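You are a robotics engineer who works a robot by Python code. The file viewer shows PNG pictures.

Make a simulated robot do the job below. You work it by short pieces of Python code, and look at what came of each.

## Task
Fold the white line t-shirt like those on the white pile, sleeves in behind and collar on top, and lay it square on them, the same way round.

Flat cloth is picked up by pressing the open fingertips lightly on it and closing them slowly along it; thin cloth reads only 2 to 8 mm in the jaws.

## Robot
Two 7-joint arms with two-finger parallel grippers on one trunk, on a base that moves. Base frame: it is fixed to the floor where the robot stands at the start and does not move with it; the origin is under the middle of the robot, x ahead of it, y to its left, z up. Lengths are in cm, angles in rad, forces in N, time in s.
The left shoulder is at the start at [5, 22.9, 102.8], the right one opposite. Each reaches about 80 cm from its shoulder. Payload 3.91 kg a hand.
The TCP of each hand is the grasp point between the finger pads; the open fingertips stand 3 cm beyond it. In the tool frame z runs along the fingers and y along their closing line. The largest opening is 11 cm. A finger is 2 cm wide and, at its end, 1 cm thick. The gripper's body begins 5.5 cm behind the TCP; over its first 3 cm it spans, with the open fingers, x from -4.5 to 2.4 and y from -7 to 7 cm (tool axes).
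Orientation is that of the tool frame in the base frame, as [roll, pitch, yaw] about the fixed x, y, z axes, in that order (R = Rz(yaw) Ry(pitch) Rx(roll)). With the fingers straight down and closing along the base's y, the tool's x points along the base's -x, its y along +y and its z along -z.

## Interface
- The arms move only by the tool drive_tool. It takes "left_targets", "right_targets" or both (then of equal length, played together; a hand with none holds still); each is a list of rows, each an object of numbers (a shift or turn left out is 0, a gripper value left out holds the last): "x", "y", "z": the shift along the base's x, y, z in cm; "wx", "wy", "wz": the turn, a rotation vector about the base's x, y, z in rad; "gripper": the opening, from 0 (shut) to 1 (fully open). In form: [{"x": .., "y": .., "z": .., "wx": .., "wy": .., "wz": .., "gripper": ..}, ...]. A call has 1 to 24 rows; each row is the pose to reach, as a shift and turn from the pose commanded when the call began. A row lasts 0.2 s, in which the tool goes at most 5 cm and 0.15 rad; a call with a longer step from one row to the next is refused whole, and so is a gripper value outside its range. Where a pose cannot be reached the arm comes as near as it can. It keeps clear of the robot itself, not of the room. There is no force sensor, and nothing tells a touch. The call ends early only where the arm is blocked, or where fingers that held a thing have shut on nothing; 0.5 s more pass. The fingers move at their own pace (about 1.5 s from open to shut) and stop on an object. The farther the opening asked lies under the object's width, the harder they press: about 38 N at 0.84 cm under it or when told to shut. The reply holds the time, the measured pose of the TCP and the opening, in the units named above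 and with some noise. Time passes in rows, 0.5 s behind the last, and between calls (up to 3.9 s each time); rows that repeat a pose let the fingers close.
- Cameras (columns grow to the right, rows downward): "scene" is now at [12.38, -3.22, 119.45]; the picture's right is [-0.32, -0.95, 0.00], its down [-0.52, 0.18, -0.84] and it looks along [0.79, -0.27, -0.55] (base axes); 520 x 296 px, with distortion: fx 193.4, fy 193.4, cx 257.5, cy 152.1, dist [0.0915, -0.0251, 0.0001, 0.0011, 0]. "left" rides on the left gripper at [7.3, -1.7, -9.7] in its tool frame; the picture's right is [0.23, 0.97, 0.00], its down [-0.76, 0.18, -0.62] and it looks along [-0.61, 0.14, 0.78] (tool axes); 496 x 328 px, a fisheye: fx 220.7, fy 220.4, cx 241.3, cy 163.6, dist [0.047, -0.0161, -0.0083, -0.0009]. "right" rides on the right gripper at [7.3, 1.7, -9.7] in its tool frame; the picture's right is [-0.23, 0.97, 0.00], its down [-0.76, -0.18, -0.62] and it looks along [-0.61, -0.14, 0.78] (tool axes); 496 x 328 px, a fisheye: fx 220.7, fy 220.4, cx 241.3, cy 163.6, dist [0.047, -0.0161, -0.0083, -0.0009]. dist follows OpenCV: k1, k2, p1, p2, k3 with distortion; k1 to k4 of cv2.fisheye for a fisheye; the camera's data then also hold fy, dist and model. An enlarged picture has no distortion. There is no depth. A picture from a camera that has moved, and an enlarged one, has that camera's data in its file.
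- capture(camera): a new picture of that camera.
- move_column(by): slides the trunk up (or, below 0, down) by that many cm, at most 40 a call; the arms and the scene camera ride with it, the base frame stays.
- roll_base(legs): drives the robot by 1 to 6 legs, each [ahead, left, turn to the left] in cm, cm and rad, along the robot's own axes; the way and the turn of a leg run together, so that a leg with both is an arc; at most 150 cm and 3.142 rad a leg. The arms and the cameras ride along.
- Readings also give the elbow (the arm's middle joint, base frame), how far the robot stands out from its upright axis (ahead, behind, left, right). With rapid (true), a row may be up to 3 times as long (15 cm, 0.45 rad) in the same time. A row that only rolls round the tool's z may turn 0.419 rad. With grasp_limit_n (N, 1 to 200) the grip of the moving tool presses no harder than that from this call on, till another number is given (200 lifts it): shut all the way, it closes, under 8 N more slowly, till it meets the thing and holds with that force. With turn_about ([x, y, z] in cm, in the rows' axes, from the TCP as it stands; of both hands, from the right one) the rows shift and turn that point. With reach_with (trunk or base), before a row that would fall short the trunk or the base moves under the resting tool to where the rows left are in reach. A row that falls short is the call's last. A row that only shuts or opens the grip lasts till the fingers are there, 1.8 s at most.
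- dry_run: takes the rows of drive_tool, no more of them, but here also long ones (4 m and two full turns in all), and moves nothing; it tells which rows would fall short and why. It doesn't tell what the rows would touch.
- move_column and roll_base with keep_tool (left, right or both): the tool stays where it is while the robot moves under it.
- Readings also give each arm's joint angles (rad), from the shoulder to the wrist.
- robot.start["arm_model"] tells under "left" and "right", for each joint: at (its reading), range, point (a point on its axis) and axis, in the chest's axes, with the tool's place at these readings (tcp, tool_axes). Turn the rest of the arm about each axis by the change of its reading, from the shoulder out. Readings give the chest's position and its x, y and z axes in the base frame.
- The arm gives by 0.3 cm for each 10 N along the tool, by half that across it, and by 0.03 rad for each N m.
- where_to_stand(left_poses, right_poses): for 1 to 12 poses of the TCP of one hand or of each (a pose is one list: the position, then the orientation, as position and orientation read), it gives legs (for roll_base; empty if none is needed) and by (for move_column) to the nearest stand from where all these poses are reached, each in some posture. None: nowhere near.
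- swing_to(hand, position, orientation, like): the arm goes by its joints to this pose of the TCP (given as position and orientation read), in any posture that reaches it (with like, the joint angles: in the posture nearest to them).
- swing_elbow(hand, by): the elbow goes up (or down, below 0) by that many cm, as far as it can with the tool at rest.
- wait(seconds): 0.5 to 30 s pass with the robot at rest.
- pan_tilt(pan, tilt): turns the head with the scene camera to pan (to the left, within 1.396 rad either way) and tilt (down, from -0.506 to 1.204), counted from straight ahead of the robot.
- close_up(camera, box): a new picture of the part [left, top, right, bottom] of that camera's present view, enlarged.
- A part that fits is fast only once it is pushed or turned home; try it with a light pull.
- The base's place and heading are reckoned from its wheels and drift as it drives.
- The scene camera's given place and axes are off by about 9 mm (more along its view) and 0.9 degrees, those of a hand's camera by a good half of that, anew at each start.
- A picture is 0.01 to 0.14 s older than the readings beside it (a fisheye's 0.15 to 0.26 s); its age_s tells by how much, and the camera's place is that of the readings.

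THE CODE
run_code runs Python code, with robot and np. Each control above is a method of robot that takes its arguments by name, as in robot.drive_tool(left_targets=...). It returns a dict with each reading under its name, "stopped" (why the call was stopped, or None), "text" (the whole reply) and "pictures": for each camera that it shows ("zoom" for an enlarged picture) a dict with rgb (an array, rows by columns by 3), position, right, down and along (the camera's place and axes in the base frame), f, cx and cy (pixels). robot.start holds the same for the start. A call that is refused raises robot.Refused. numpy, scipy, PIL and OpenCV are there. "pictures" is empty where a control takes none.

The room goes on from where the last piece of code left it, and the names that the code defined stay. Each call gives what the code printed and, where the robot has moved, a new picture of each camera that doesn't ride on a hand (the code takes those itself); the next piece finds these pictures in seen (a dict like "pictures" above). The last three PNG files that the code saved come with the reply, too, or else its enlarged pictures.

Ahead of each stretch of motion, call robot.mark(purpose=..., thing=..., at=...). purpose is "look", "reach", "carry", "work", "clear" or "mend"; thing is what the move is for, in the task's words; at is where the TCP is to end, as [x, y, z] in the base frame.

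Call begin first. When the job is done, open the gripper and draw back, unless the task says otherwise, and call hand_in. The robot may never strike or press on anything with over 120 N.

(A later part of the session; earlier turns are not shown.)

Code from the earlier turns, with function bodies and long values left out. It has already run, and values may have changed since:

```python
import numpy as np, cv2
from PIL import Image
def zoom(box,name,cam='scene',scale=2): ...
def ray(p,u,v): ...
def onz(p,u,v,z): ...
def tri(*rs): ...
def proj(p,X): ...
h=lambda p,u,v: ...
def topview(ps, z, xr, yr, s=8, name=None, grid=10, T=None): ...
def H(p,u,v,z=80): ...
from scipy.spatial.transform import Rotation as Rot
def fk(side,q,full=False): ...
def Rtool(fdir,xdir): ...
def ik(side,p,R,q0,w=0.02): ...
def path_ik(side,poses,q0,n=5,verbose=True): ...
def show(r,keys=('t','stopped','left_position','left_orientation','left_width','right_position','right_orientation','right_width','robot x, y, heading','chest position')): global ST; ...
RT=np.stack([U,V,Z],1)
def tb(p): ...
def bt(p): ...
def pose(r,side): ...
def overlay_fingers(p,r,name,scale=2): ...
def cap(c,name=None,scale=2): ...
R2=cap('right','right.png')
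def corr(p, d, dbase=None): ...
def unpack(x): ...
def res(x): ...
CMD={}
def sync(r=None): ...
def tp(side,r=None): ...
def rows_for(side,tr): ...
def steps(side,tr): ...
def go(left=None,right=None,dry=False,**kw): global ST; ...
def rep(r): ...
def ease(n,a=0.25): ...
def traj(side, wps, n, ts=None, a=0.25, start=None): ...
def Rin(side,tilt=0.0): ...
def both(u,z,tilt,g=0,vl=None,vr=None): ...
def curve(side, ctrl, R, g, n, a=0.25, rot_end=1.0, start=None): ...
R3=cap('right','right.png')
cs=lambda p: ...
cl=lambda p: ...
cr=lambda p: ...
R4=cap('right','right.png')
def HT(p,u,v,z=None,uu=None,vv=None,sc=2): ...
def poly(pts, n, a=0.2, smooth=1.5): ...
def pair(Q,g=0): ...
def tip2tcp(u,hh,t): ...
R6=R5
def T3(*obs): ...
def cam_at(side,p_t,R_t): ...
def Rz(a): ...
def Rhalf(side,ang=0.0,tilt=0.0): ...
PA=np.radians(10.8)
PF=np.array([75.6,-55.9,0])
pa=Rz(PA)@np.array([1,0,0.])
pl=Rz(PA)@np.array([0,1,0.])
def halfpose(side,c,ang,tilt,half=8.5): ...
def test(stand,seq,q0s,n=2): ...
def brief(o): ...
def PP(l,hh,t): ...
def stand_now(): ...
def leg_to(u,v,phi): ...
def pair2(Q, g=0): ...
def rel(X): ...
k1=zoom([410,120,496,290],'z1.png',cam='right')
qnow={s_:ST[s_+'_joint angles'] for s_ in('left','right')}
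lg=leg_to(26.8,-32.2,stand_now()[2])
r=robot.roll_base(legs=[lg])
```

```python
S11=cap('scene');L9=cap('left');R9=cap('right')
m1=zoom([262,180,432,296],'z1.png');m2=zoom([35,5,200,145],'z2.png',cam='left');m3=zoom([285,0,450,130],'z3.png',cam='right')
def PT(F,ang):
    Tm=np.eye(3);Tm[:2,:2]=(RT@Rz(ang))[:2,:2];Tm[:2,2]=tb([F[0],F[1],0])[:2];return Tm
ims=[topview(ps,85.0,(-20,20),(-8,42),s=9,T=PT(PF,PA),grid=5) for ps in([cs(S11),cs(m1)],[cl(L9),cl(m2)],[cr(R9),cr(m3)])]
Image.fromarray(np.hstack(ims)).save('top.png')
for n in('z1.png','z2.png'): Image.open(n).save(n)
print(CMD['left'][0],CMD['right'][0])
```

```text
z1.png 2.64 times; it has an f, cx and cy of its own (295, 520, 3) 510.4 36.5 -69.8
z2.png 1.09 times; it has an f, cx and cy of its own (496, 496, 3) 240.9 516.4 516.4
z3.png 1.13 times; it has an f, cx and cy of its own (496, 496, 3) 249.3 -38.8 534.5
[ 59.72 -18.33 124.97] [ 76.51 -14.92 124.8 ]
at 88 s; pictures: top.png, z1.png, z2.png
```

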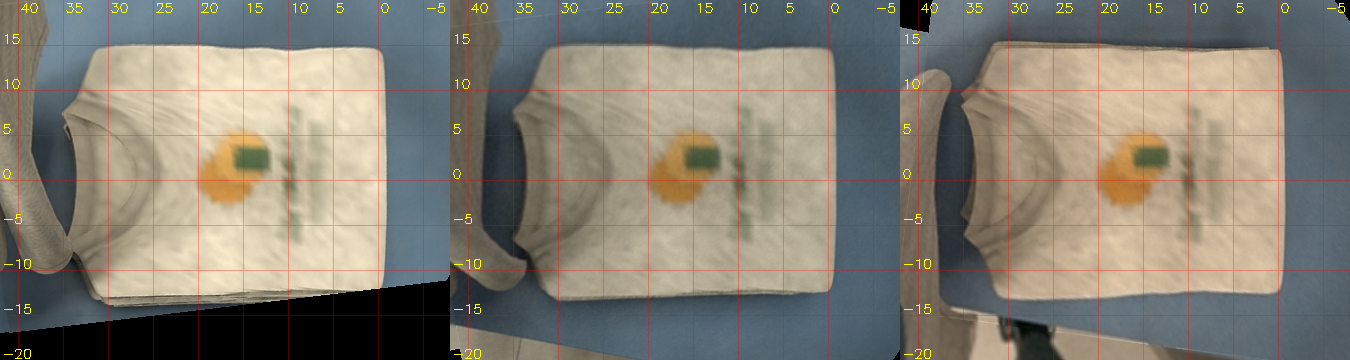

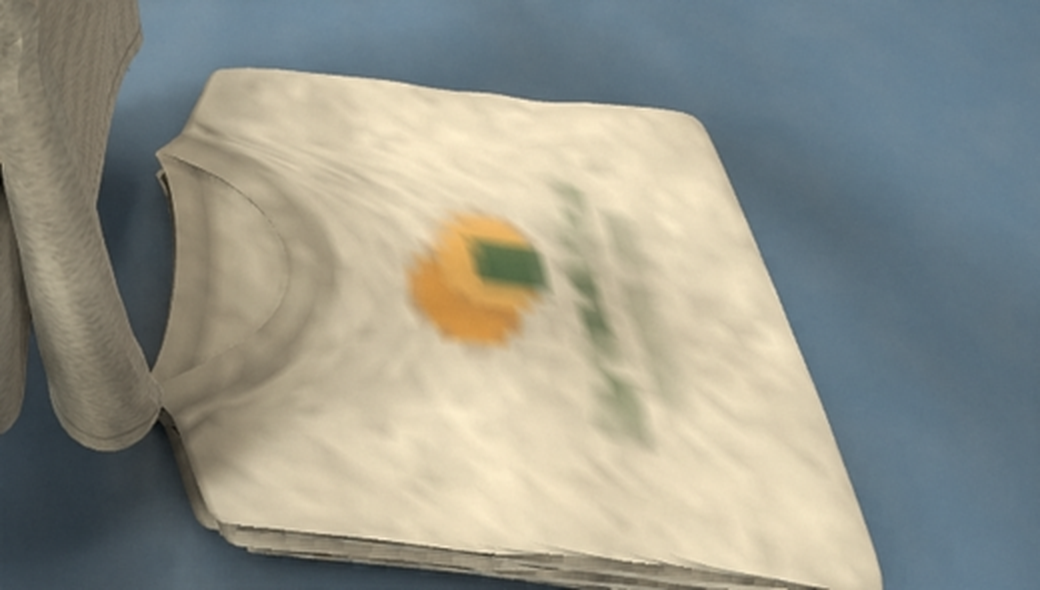

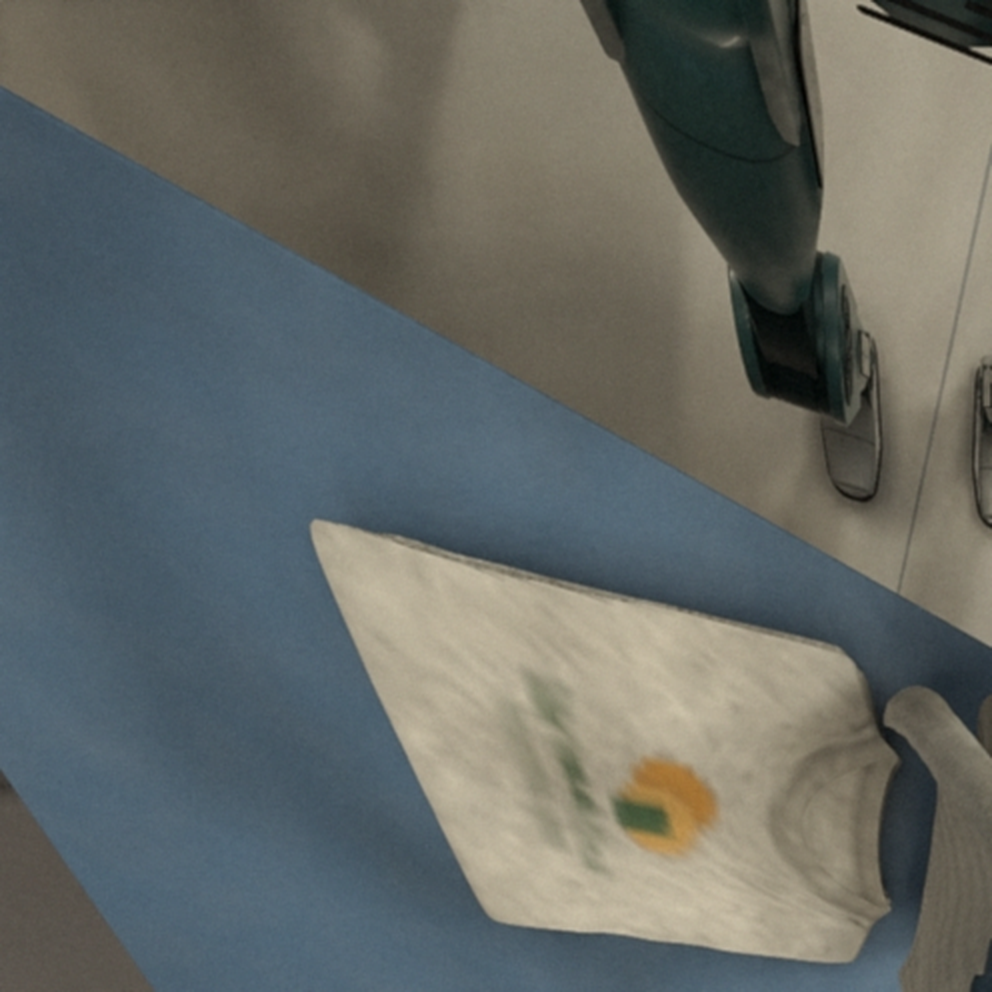

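```python
PF=PF+0.95*pa-0.7*pl;print(PF)
def PQ(l,hh,t,a=0.0,ang=None): return [*(PF+pl*l+pa*a+[0,0,85.1+hh]),PA if ang is None else ang,t]
def inpile(X): X=np.array(X)-PF;return np.array([X@pa,X@pl,X[2]-85.1]).round(2)
def cur_center():
    c=(CMD['left'][0]+CMD['right'][0])/2;c[2]=(CMD['left'][0][2]+CMD['right'][0][2]+0.25)/2
    d=CMD['right'][0]-CMD['left'][0];return c,np.arctan2(d[1],d[0]),np.linalg.norm(d[:2])/2
c,ang,hf=cur_center();print(inpile(c),ang,PA,hf)
Q=poly([[*c,ang,0.15],PQ(40.7,34,0.2),PQ(38,31.8,0.25),PQ(31,31,0.3),PQ(24,29.7,0.3)],16,a=0.25,smooth=1.5)
tl,tr=pair2(Q)
r=go(tl,tr,dry=True)
```

```text
[ 76.66 -56.41   0.  ]
[-0.94 40.68 39.91] 0.20039299976452737 0.1884955592153876 8.56399001634168
[('left', array([1.97, 0.02])), ('right', array([1.97, 0.02]))]
every row is in reach
at 88 s; pictures: scene
```

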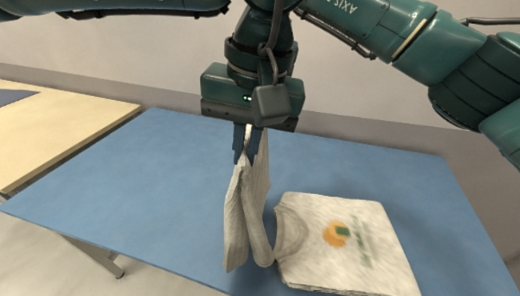

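```python
robot.mark(purpose='carry',thing='white line t-shirt: lay it on the white pile',at=tb(tl[-1][0]).tolist())
go(tl,tr)
S12=cap('scene');L10=cap('left','left.png');R10=cap('right','right.png');n1=zoom([200,130,420,296],'z1.png')
```

```text
t 91.5 stopped None chest z 128.19
   left [ 63.71 -34.41 114.78] off [-0.01  0.04 -0.02] rot off [-0.005, 0.001, 0.002] w 0.72 q [ 1.89 -0.36 -1.72  1.26 -1.23  1.71 -1.69]
   right [ 80.6 -31.2 114.5] off [-0.02  0.02 -0.05] rot off [-0.003, -0.004, -0.001] w 0.72 q [ 1.43  0.72 -1.22  1.57 -1.51  1.58  0.96]
z1.png 1.85 times; it has an f, cx and cy of its own (295, 520, 3) 357.7 169.7 40.3
at 92 s; pictures: scene, left.png, right.png, z1.png
```

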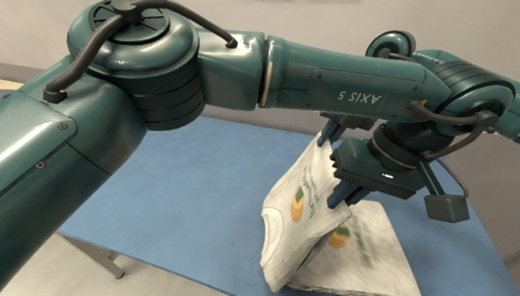

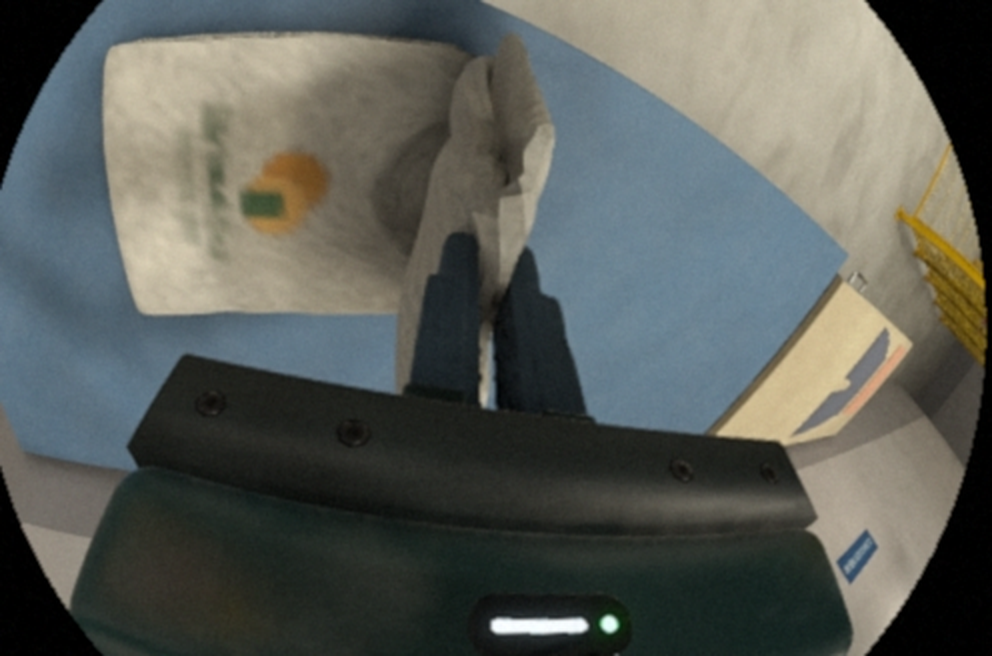

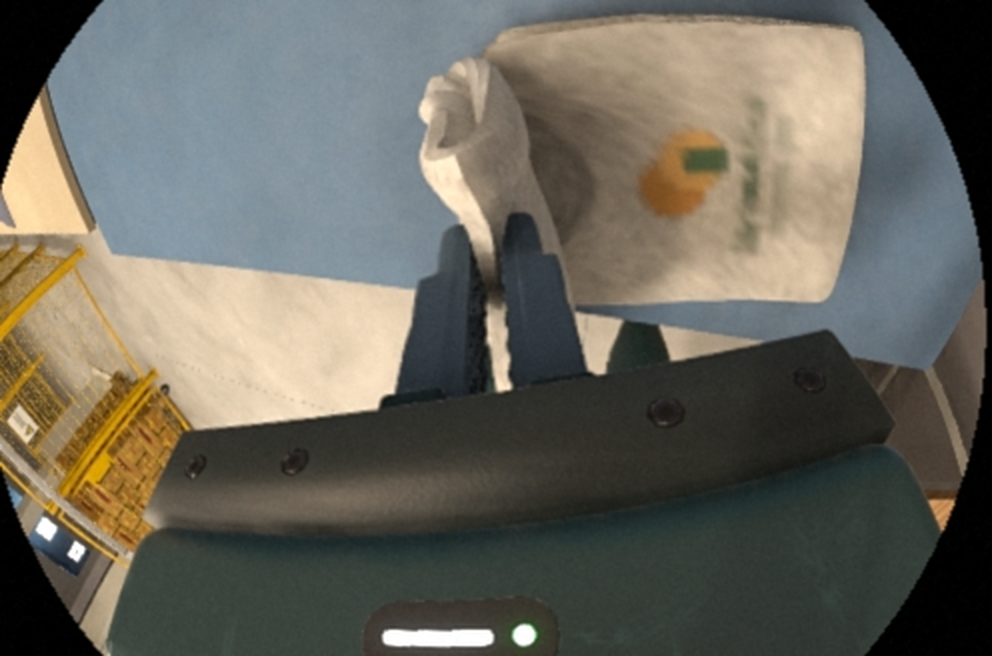

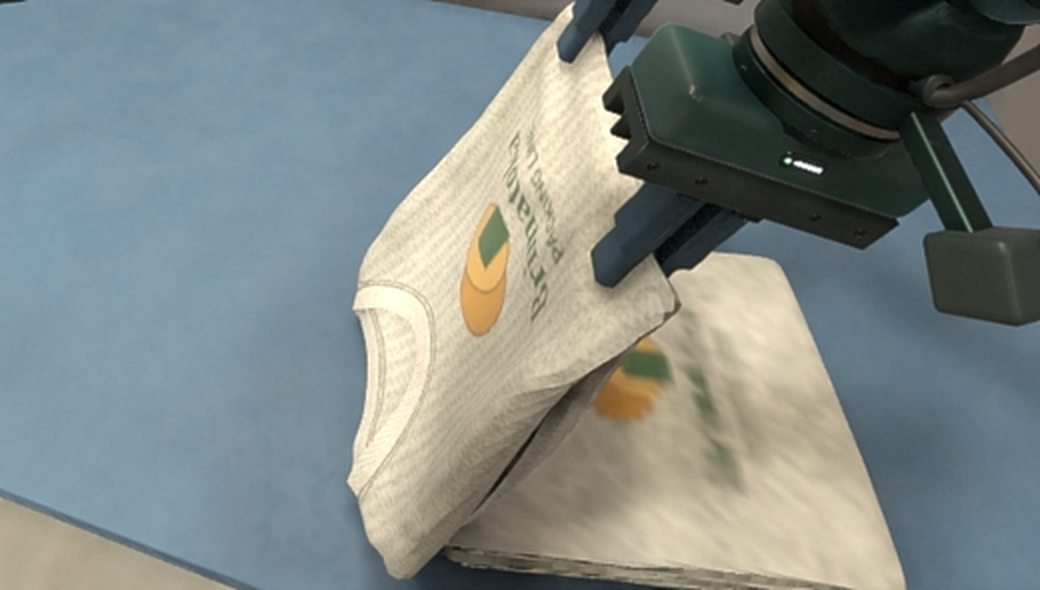

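```python
lg=leg_to(30,-55,0.1);print(lg)
robot.mark(purpose='carry',thing='white line t-shirt: base follows, hands hold still',at=tb(CMD['left'][0]).tolist())
r=robot.roll_base(legs=[lg],keep_tool='both');show(r);print(r['text'][-300:]);print(stand_now());rep(r)
S13=cap('scene','s.png');L11=cap('left');R11=cap('right')
ims=[topview(ps,85.0,(-20,20),(-8,42),s=9,T=PT(PF,PA),grid=5) for ps in([cs(S13)],[cl(L11)],[cr(R11)])]
Image.fromarray(np.hstack(ims)).save('top.png')
```

```text
[-1.2079213397728692, -23.59053673966457, -0.209]
t: 97.8; left_position: [52.56, -49.77, 114.72]; left_orientation: [2.845, 0.004, 3.058]; left_width: 0.72; right_position: [69.71, -51.22, 114.45]; right_orientation: [-2.839, 0.002, -0.08]; right_width: 0.72; robot x, y, heading: [14.99, -60.06, -0.171]; chest position: [14.91, -60.07, 128.18]
9, -75.41, 128.89]
trunk travel left (down, up): [-50.2, 0.1]
robot x, y, heading: [14.99, -60.06, -0.171]
stands out: [63.0, 30.0, 46.0, 30.0]
chest position: [14.91, -60.07, 128.18]
chest axes: [[0.9851, -0.172, -0.0002], [0.172, 0.9851, 0.0], [0.0002, -0.0001, 1.0]]
head pan, tilt: [0.002, 0.719]
[ 30.31 -53.98   0.1 ]
t 97.8 stopped None chest z 128.18
   left [ 63.83 -34.14 114.72] off [ 0.11  0.31 -0.08] rot off [-0.003, -0.005, -0.005] w 0.72 q [ 1.99  0.64 -1.86  2.12 -1.33  1.67 -1.65]
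   right [ 80.75 -31.01 114.45] off [ 0.14  0.21 -0.1 ] rot off [0.002, 0.002, -0.001] w 0.72 q [ 1.58 -0.37 -1.31  0.55 -1.58  1.49  0.82]
at 99 s; pictures: scene, s.png, top.png
```

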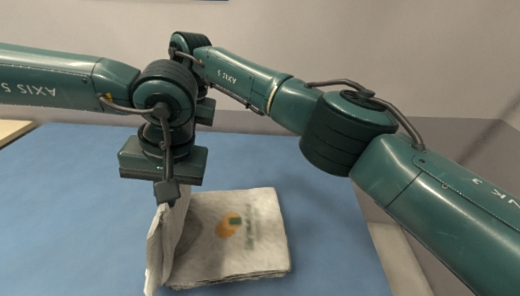

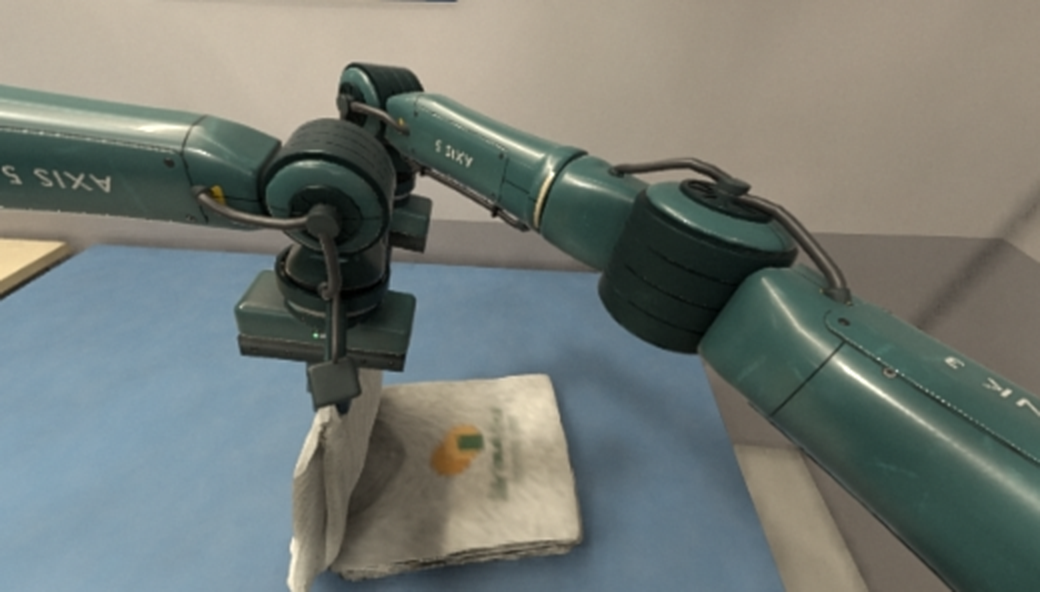

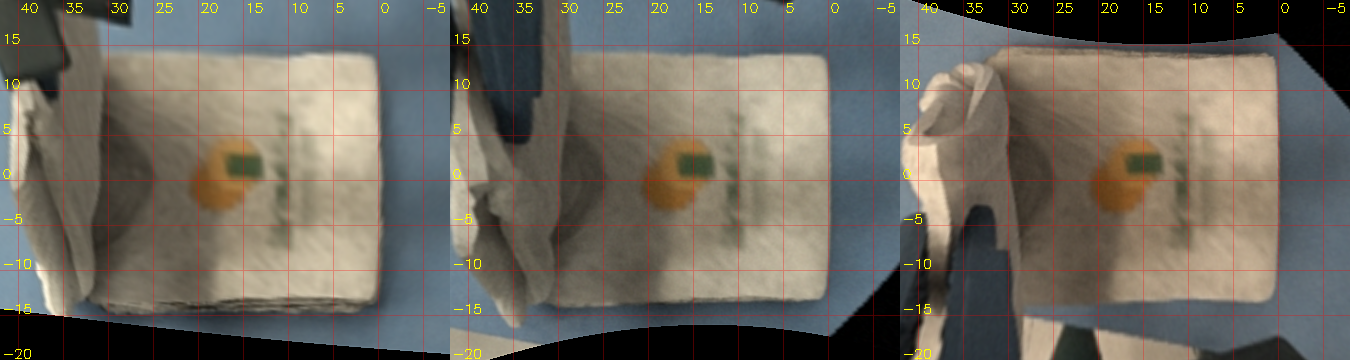

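```python
PF=PF+0.25*pa;sync()
c,ang,hf=cur_center();print(inpile(c),ang,hf)
def tipq(l,hh,t): return PQ(l-3*np.sin(t),hh+3*np.cos(t),t)
for te in(0.7,0.6,0.5):
    Q=poly([[*c,ang,0.3],PQ(15.5,25,0.38),PQ(8.5,18.3,0.46),PQ(4,10.5,te-0.03),tipq(3.3,2.0,te),tipq(0,3,te-0.1),tipq(-2,9,0.25)],24,a=0.2,smooth=1.0)
    tl,tr=pair2(Q);print(te);r=go(tl,tr,dry=True)
```

```text
[-0.08 24.23 29.61] 0.18265249607902667 8.605594110809546
0.7
[('left', array([2.36, 0.12])), ('right', array([2.35, 0.12]))]
left hand would fall short: row 18, 19 (row 18: the arm would meet the robot's body; short by 1.8 cm and 0.035 rad; another posture of the arm reaches the last pose; with reach_with the robot looks for a place from which the rows are in reach)
0.6
[('left', array([2.34, 0.09])), ('right', array([2.33, 0.09]))]
every row is in reach
0.5
[('left', array([2.32, 0.07])), ('right', array([2.31, 0.07]))]
every row is in reach
at 99 s; pictures: scene
```

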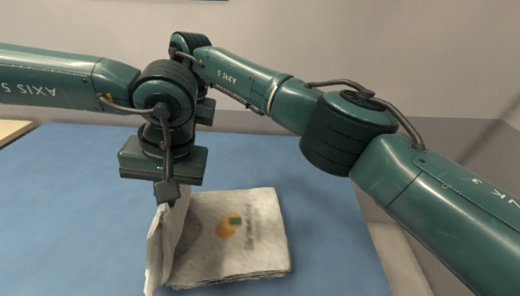

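```python
Q=poly([[*c,ang,0.3],PQ(15.5,25,0.38),PQ(8.7,18.3,0.46),PQ(4.7,11,0.55),PQ(3.6,7.8,0.58)],18,a=0.22,smooth=1.5)
tl,tr=pair2(Q)
robot.mark(purpose='carry',thing='white line t-shirt: lay it on the white pile',at=tb(tl[-1][0]).tolist())
go(tl,tr)
S14=cap('scene');L12=cap('left','left.png');R12=cap('right','right.png');n1=zoom([130,170,320,296],'z1.png')
```

```text
t 103.5 stopped None chest z 128.13
   left [ 67.78 -54.47  92.98] off [-0.01 -0.03  0.08] rot off [-0.006, 0.001, 0.004] w 0.72 q [ 1.42 -0.3  -2.08  1.14 -1.52  1.67 -1.58]
   right [ 84.64 -51.23  92.67] off [-0.05 -0.02  0.02] rot off [-0.002, -0.0, -0.003] w 0.72 q [ 1.06  0.3  -1.28  1.03 -1.53  1.13  0.45]
z1.png 2.44 times; it has an f, cx and cy of its own (295, 520, 3) 472.7 335.4 -42.5
at 104 s; pictures: scene, left.png, right.png, z1.png
```

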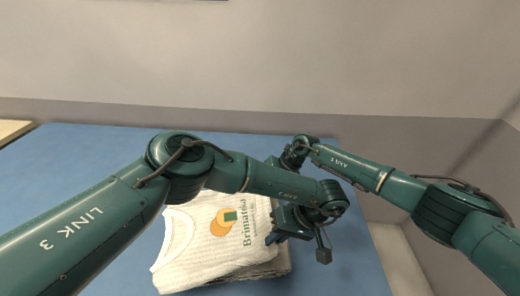

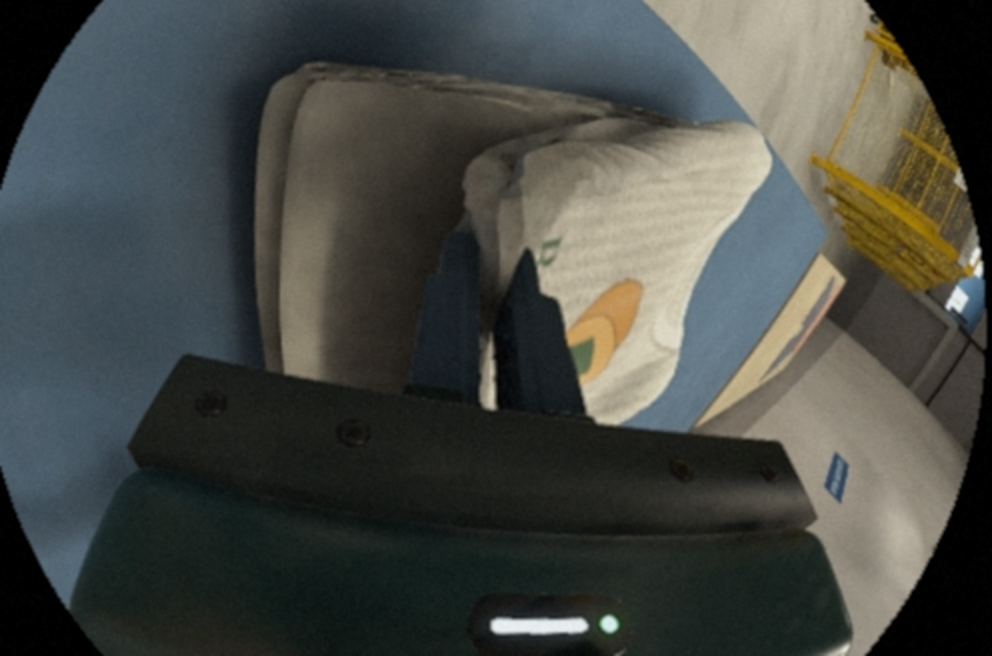

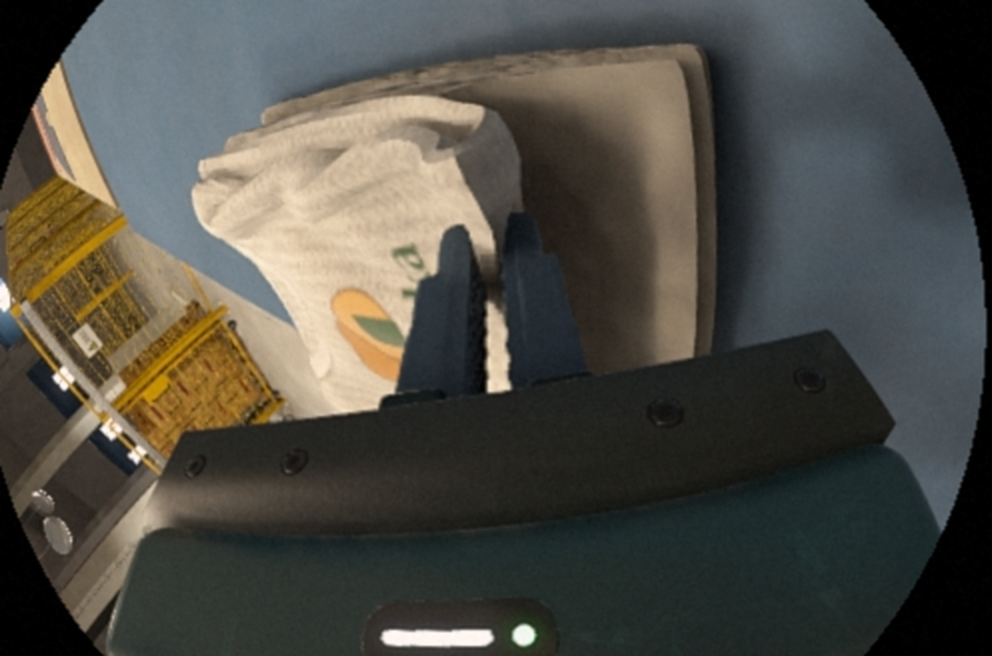

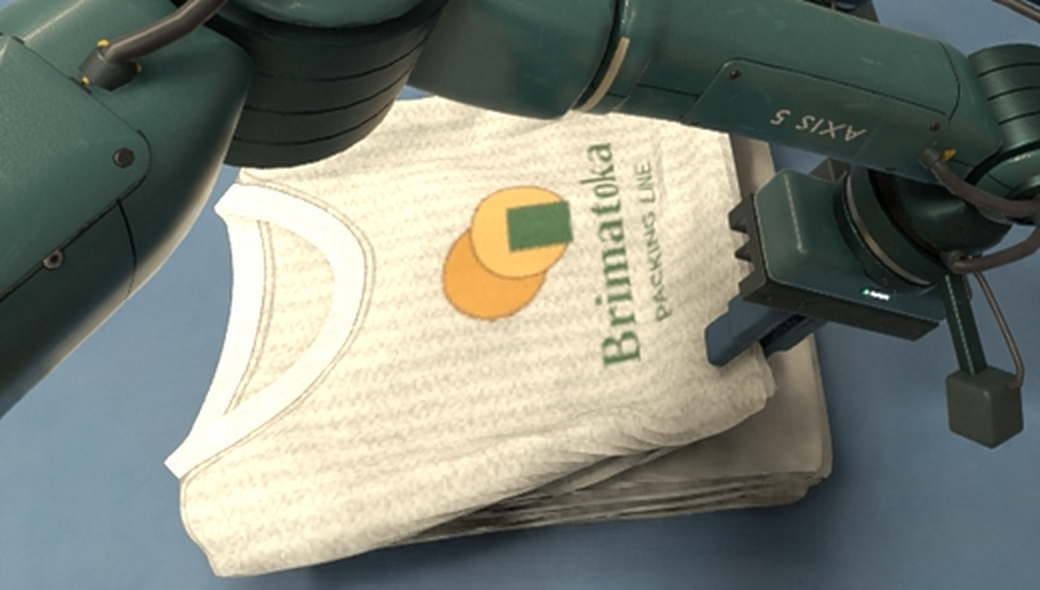

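```python
PILE=np.array([[-13.6,0],[13.4,0],[14,32],[8,35.5],[6,34],[-6,34],[-8,35.5],[-14,32]])
def mapv(ps,z,s=14,name=None):
    im=topview(ps,z,(-22,22),(-8,44),s=s,T=PT(PF,PA),grid=5)
    cv2.polylines(im,[np.round(np.c_[(44-PILE[:,1])*s,(22-PILE[:,0])*s]).astype(np.int32)],True,(0,160,255),1)
    if name: Image.fromarray(im).save(name)
    return im
mapv([cs(S14),cs(n1)],87.5,name='top.png')
for n,obs in dict(shoulderN=[(cs(n1),218,575),(cl(L12),752,124)],colF=[(cs(n1),214,208),(cr(R12),232,243)],greenN=[(cs(n1),510,251),(cr(R12),350,320),(cl(L12),587,343)]).items():
    X,e=T3(*obs);print(n,inpile(X),e)
for z in(85,86,87,88): print(z,inpile(HT(cs(n1),164,462,z=z)),inpile(HT(cs(n1),214,208,z=z)),inpile(HT(cs(n1),218,575,z=z)))
o1=zoom([250,40,400,200],'z2.png',cam='left');o2=zoom([80,30,270,200],'z3.png',cam='right')
```

```text
shoulderN [-15.86  32.31   0.68] [0.17, 0.17]
colF [ 4.73 37.37  1.98] [0.33, 0.33]
greenN [ 0.52 18.38  2.95] [0.96, 1.13, 0.32]
85 [-9.69 37.11 -0.1 ] [ 6.45 38.62 -0.1 ] [-15.47  32.66  -0.1 ]
86 [-10.07  36.65   0.9 ] [ 5.8  38.12  0.9 ] [-15.75  32.28   0.9 ]
87 [-10.45  36.18   1.9 ] [ 5.13 37.64  1.9 ] [-16.03  31.88   1.9 ]
88 [-10.83  35.71   2.9 ] [ 4.48 37.14  2.9 ] [-16.31  31.5    2.9 ]
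z2.png 2.34 times; it has an f, cx and cy of its own (496, 496, 3) 516.7 -14.9 393.6
z3.png 1.91 times; it has an f, cx and cy of its own (496, 496, 3) 421.7 433.8 385.7
at 104 s; pictures: top.png, z2.png, z3.png
```

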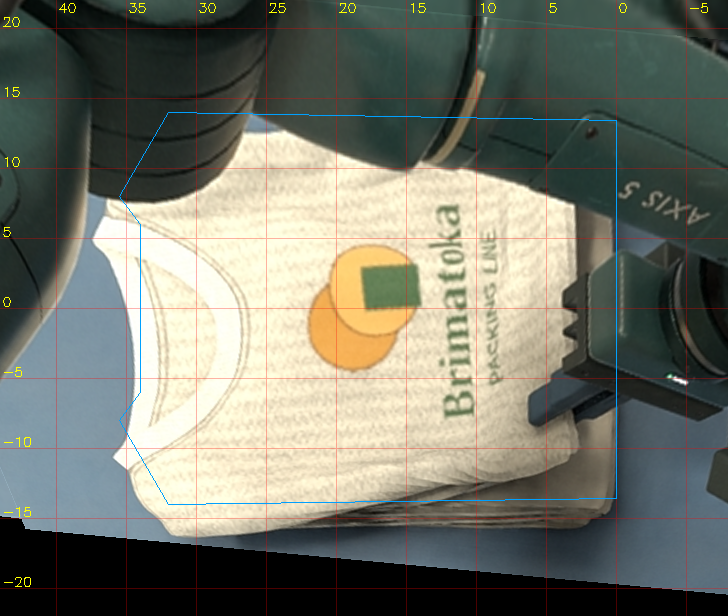

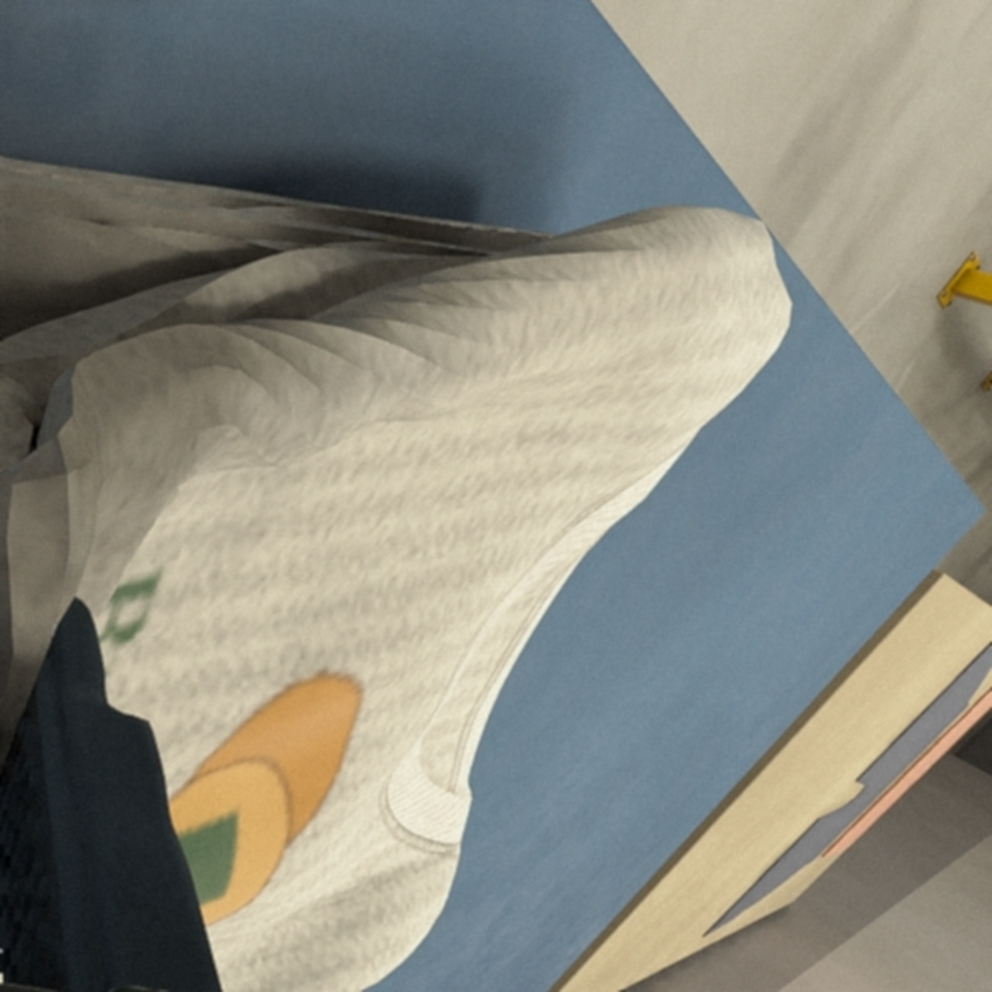

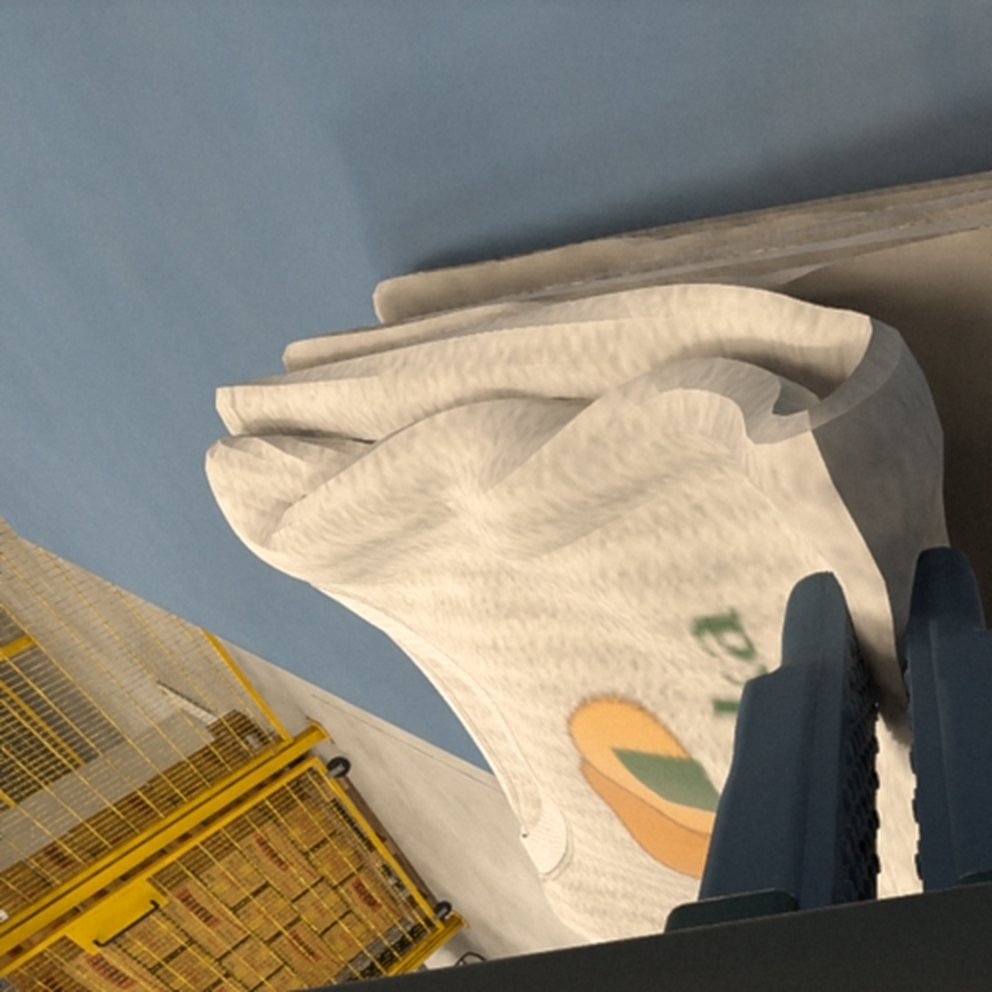

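```python
for z in(86,87): print('hem far',inpile(HT(cr(o2),217,390,z=z)),inpile(HT(cr(o2),690,285,z=z)),'collar half far',inpile(HT(cr(o2),230,437,z=z+1.5)),inpile(HT(cr(o2),500,400,z=z+1.5)),'hem near',inpile(HT(cl(o1),350,243,z=z)))
def tipq(l,hh,t,a=0,ang=None): return PQ(l-3*np.sin(t),hh+3*np.cos(t),t,a,ang)
AN=PA-0.055
Q2=poly([Q[-1],tipq(3.9,3.8,0.58,0.2,AN+0.01),tipq(3.1,2.2,0.58,0.25,AN)],8,a=0.35,smooth=0.5)
tl,tr=pair2(Q2)
r=go(tl,tr,dry=True)
if 'every row' in r['text']:
    robot.mark(purpose='carry',thing='white line t-shirt: square it on the pile',at=tb(tl[-1][0]).tolist())
    go(tl,tr)
    S15=cap('scene');L13=cap('left','left.png');R13=cap('right','right.png');n1=zoom([130,170,320,296],'z1.png');mapv([cs(S15),cs(n1)],87.2,name='top.png')
```

```text
hem far [12.5  37.43  0.9 ] [13.18 11.54  0.9 ] collar half far [11.26 34.73  2.4 ] [11.73 17.47  2.4 ] hem near [-13.6   16.12   0.9 ]
hem far [12.7  34.56  1.9 ] [13.33 10.52  1.9 ] collar half far [11.58 31.73  3.4 ] [12.02 15.86  3.4 ] hem near [-13.74  14.74   1.9 ]
[('left', array([0.69, 0.01])), ('right', array([0.81, 0.01]))]
every row is in reach
t 105.4 stopped None chest z 128.28
   left [ 68.37 -55.96  89.92] off [0.01 0.07 0.11] rot off [-0.001, 0.004, 0.005] w 0.72 q [ 1.29 -0.37 -2.07  0.96 -1.64  1.67 -1.68]
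   right [ 85.33 -53.7   89.74] off [-0.07  0.04  0.18] rot off [0.005, 0.001, 0.003] w 0.72 q [ 1.01  0.32 -1.27  0.98 -1.52  1.08  0.39]
z1.png 2.44 times; it has an f, cx and cy of its own (295, 520, 3) 472.7 335.4 -42.5
at 105 s; pictures: scene, right.png, z1.png, top.png
```

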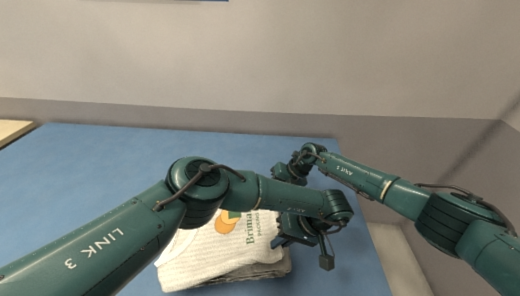

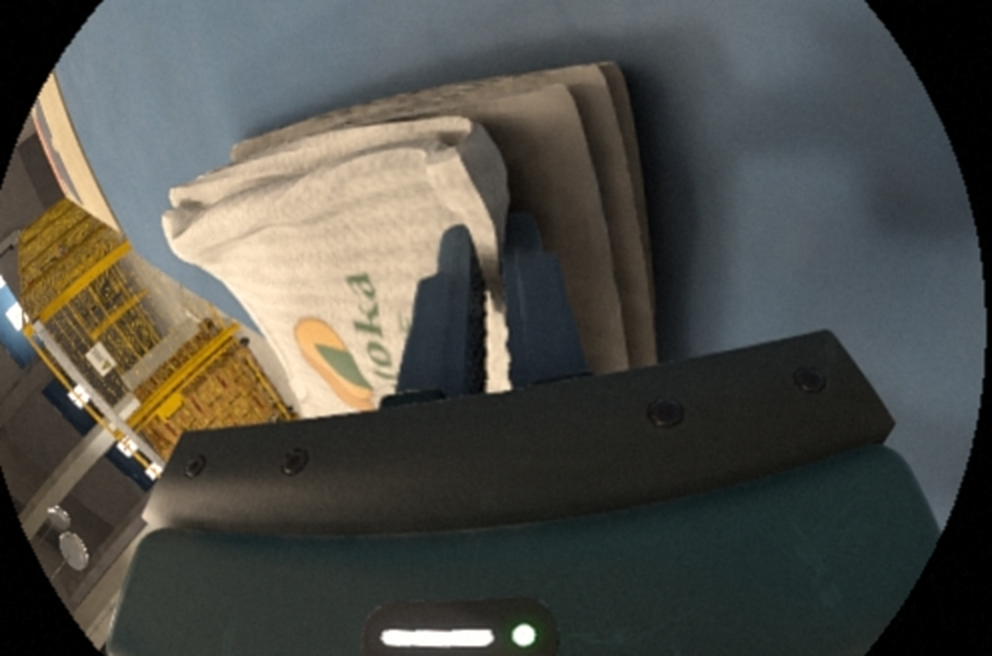

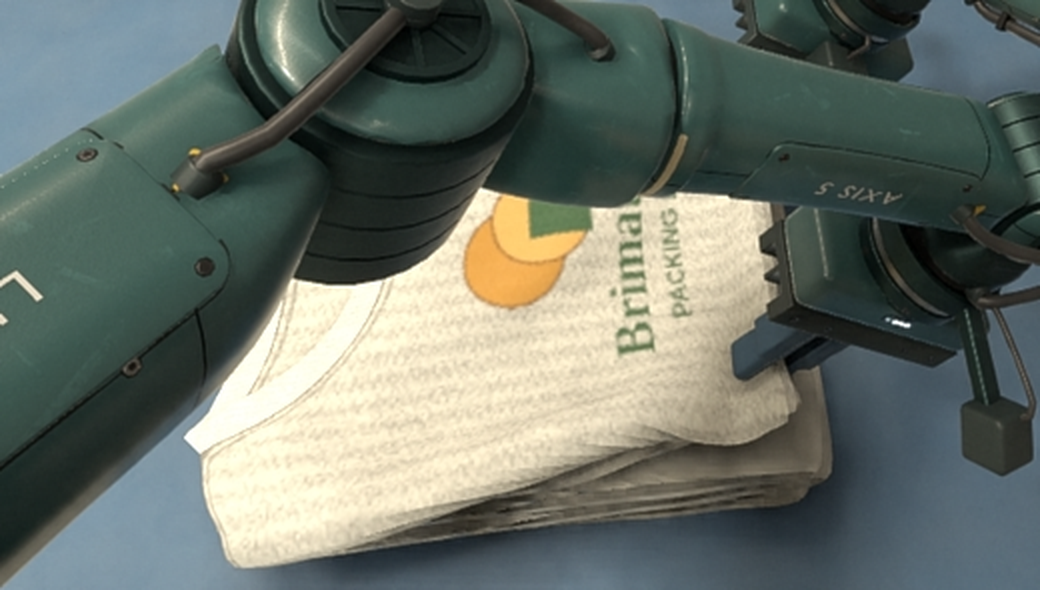

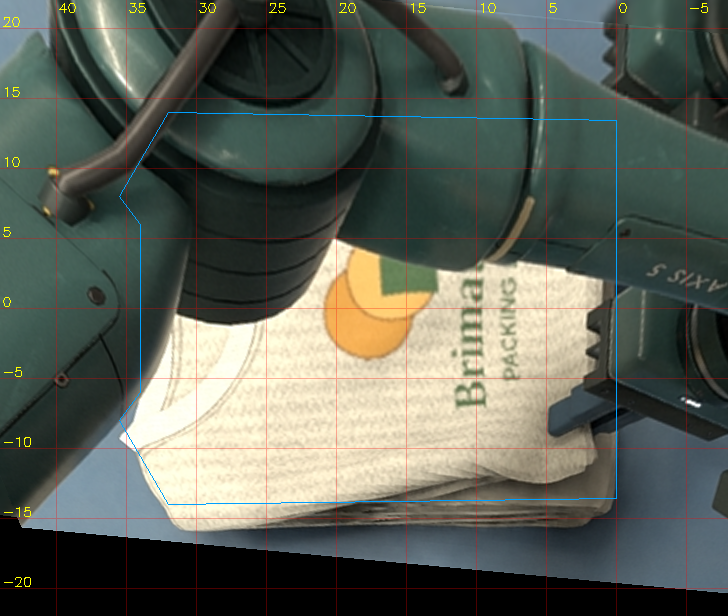

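```python
o1=zoom([230,30,400,190],'z2.png',cam='left');o2=zoom([70,25,310,200],'z3.png',cam='right')
Image.fromarray(np.hstack([mapv([cl(L13),cl(o1)],86.3,s=11),mapv([cr(R13),cr(o2)],86.3,s=11)])).save('top.png')
tl=[];tr=[]
for g in(0.14,0.22,0.22):
    a,b=pair2(Q2[-1:],g);tl+=a;tr+=b
Q3=poly([Q2[-1],tipq(0.2,3.4,0.45,0.25,AN),tipq(-1.5,9,0.25,0.25,AN)],10,a=0.3,smooth=0.8)
a,b=pair2(Q3,0.22);tl+=a;tr+=b
r=go(tl,tr,dry=True)
```

```text
z2.png 2.12 times; it has an f, cx and cy of its own (496, 496, 3) 467.3 26.8 412.0
z3.png 1.48 times; it has an f, cx and cy of its own (496, 496, 3) 326.8 376.2 366.9
[('left', array([1.26, 0.05])), ('right', array([1.26, 0.05]))]
every row is in reach
at 105 s; pictures: scene, z2.png, z3.png, top.png
```

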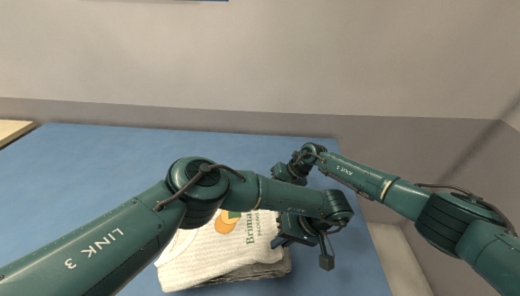

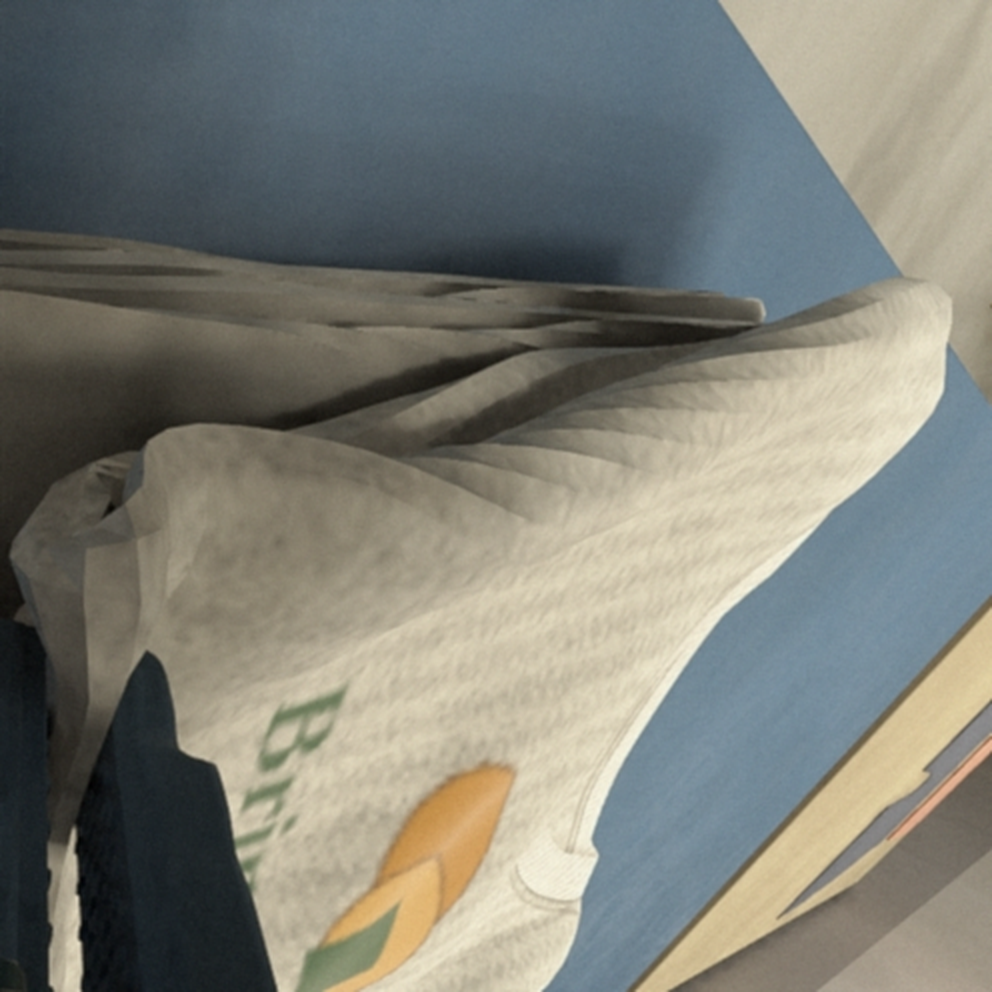

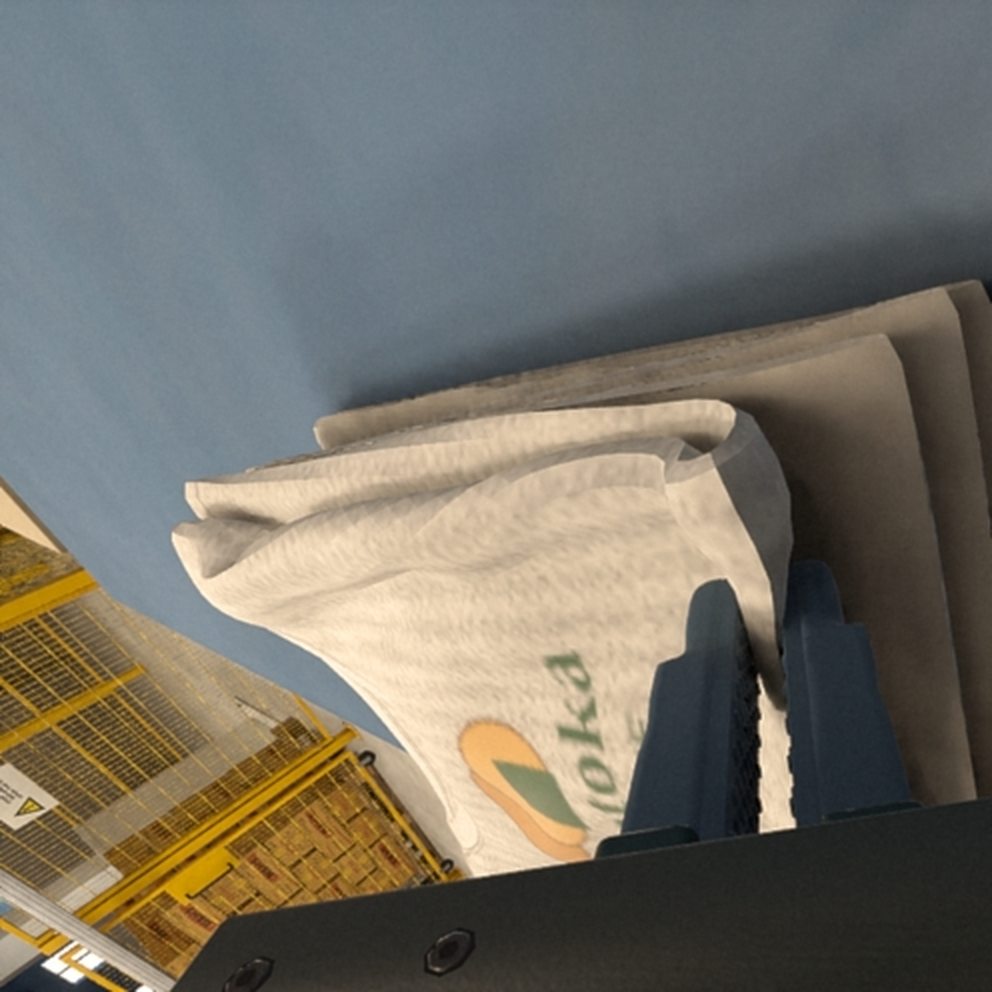

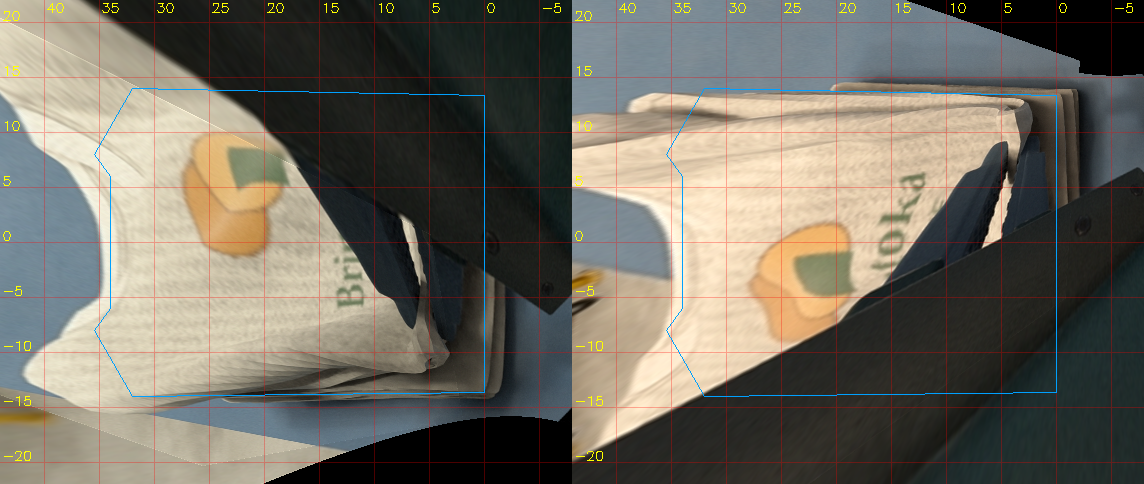

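```python
robot.mark(purpose='clear',thing='white line t-shirt',at=tb(tl[-1][0]).tolist())
go(tl,tr)
S16=cap('scene');L14=cap('left','left.png');R14=cap('right','right.png');n1=zoom([130,170,320,296],'z1.png')
```

```text
t 109.3 stopped None chest z 128.27
   left [ 69.13 -59.62  97.01] off [0.08 0.04 0.  ] rot off [-0.001, 0.002, -0.003] w 2.43 q [ 1.45 -0.21 -1.87  1.28 -1.61  1.53 -1.59]
   right [ 86.04 -57.37  96.81] off [-0.06  0.    0.05] rot off [-0.002, -0.002, -0.001] w 2.43 q [ 1.23  0.39 -1.41  1.18 -1.69  1.31  0.7 ]
z1.png 2.44 times; it has an f, cx and cy of its own (295, 520, 3) 472.7 335.4 -42.5
at 109 s; pictures: scene, left.png, right.png, z1.png
```

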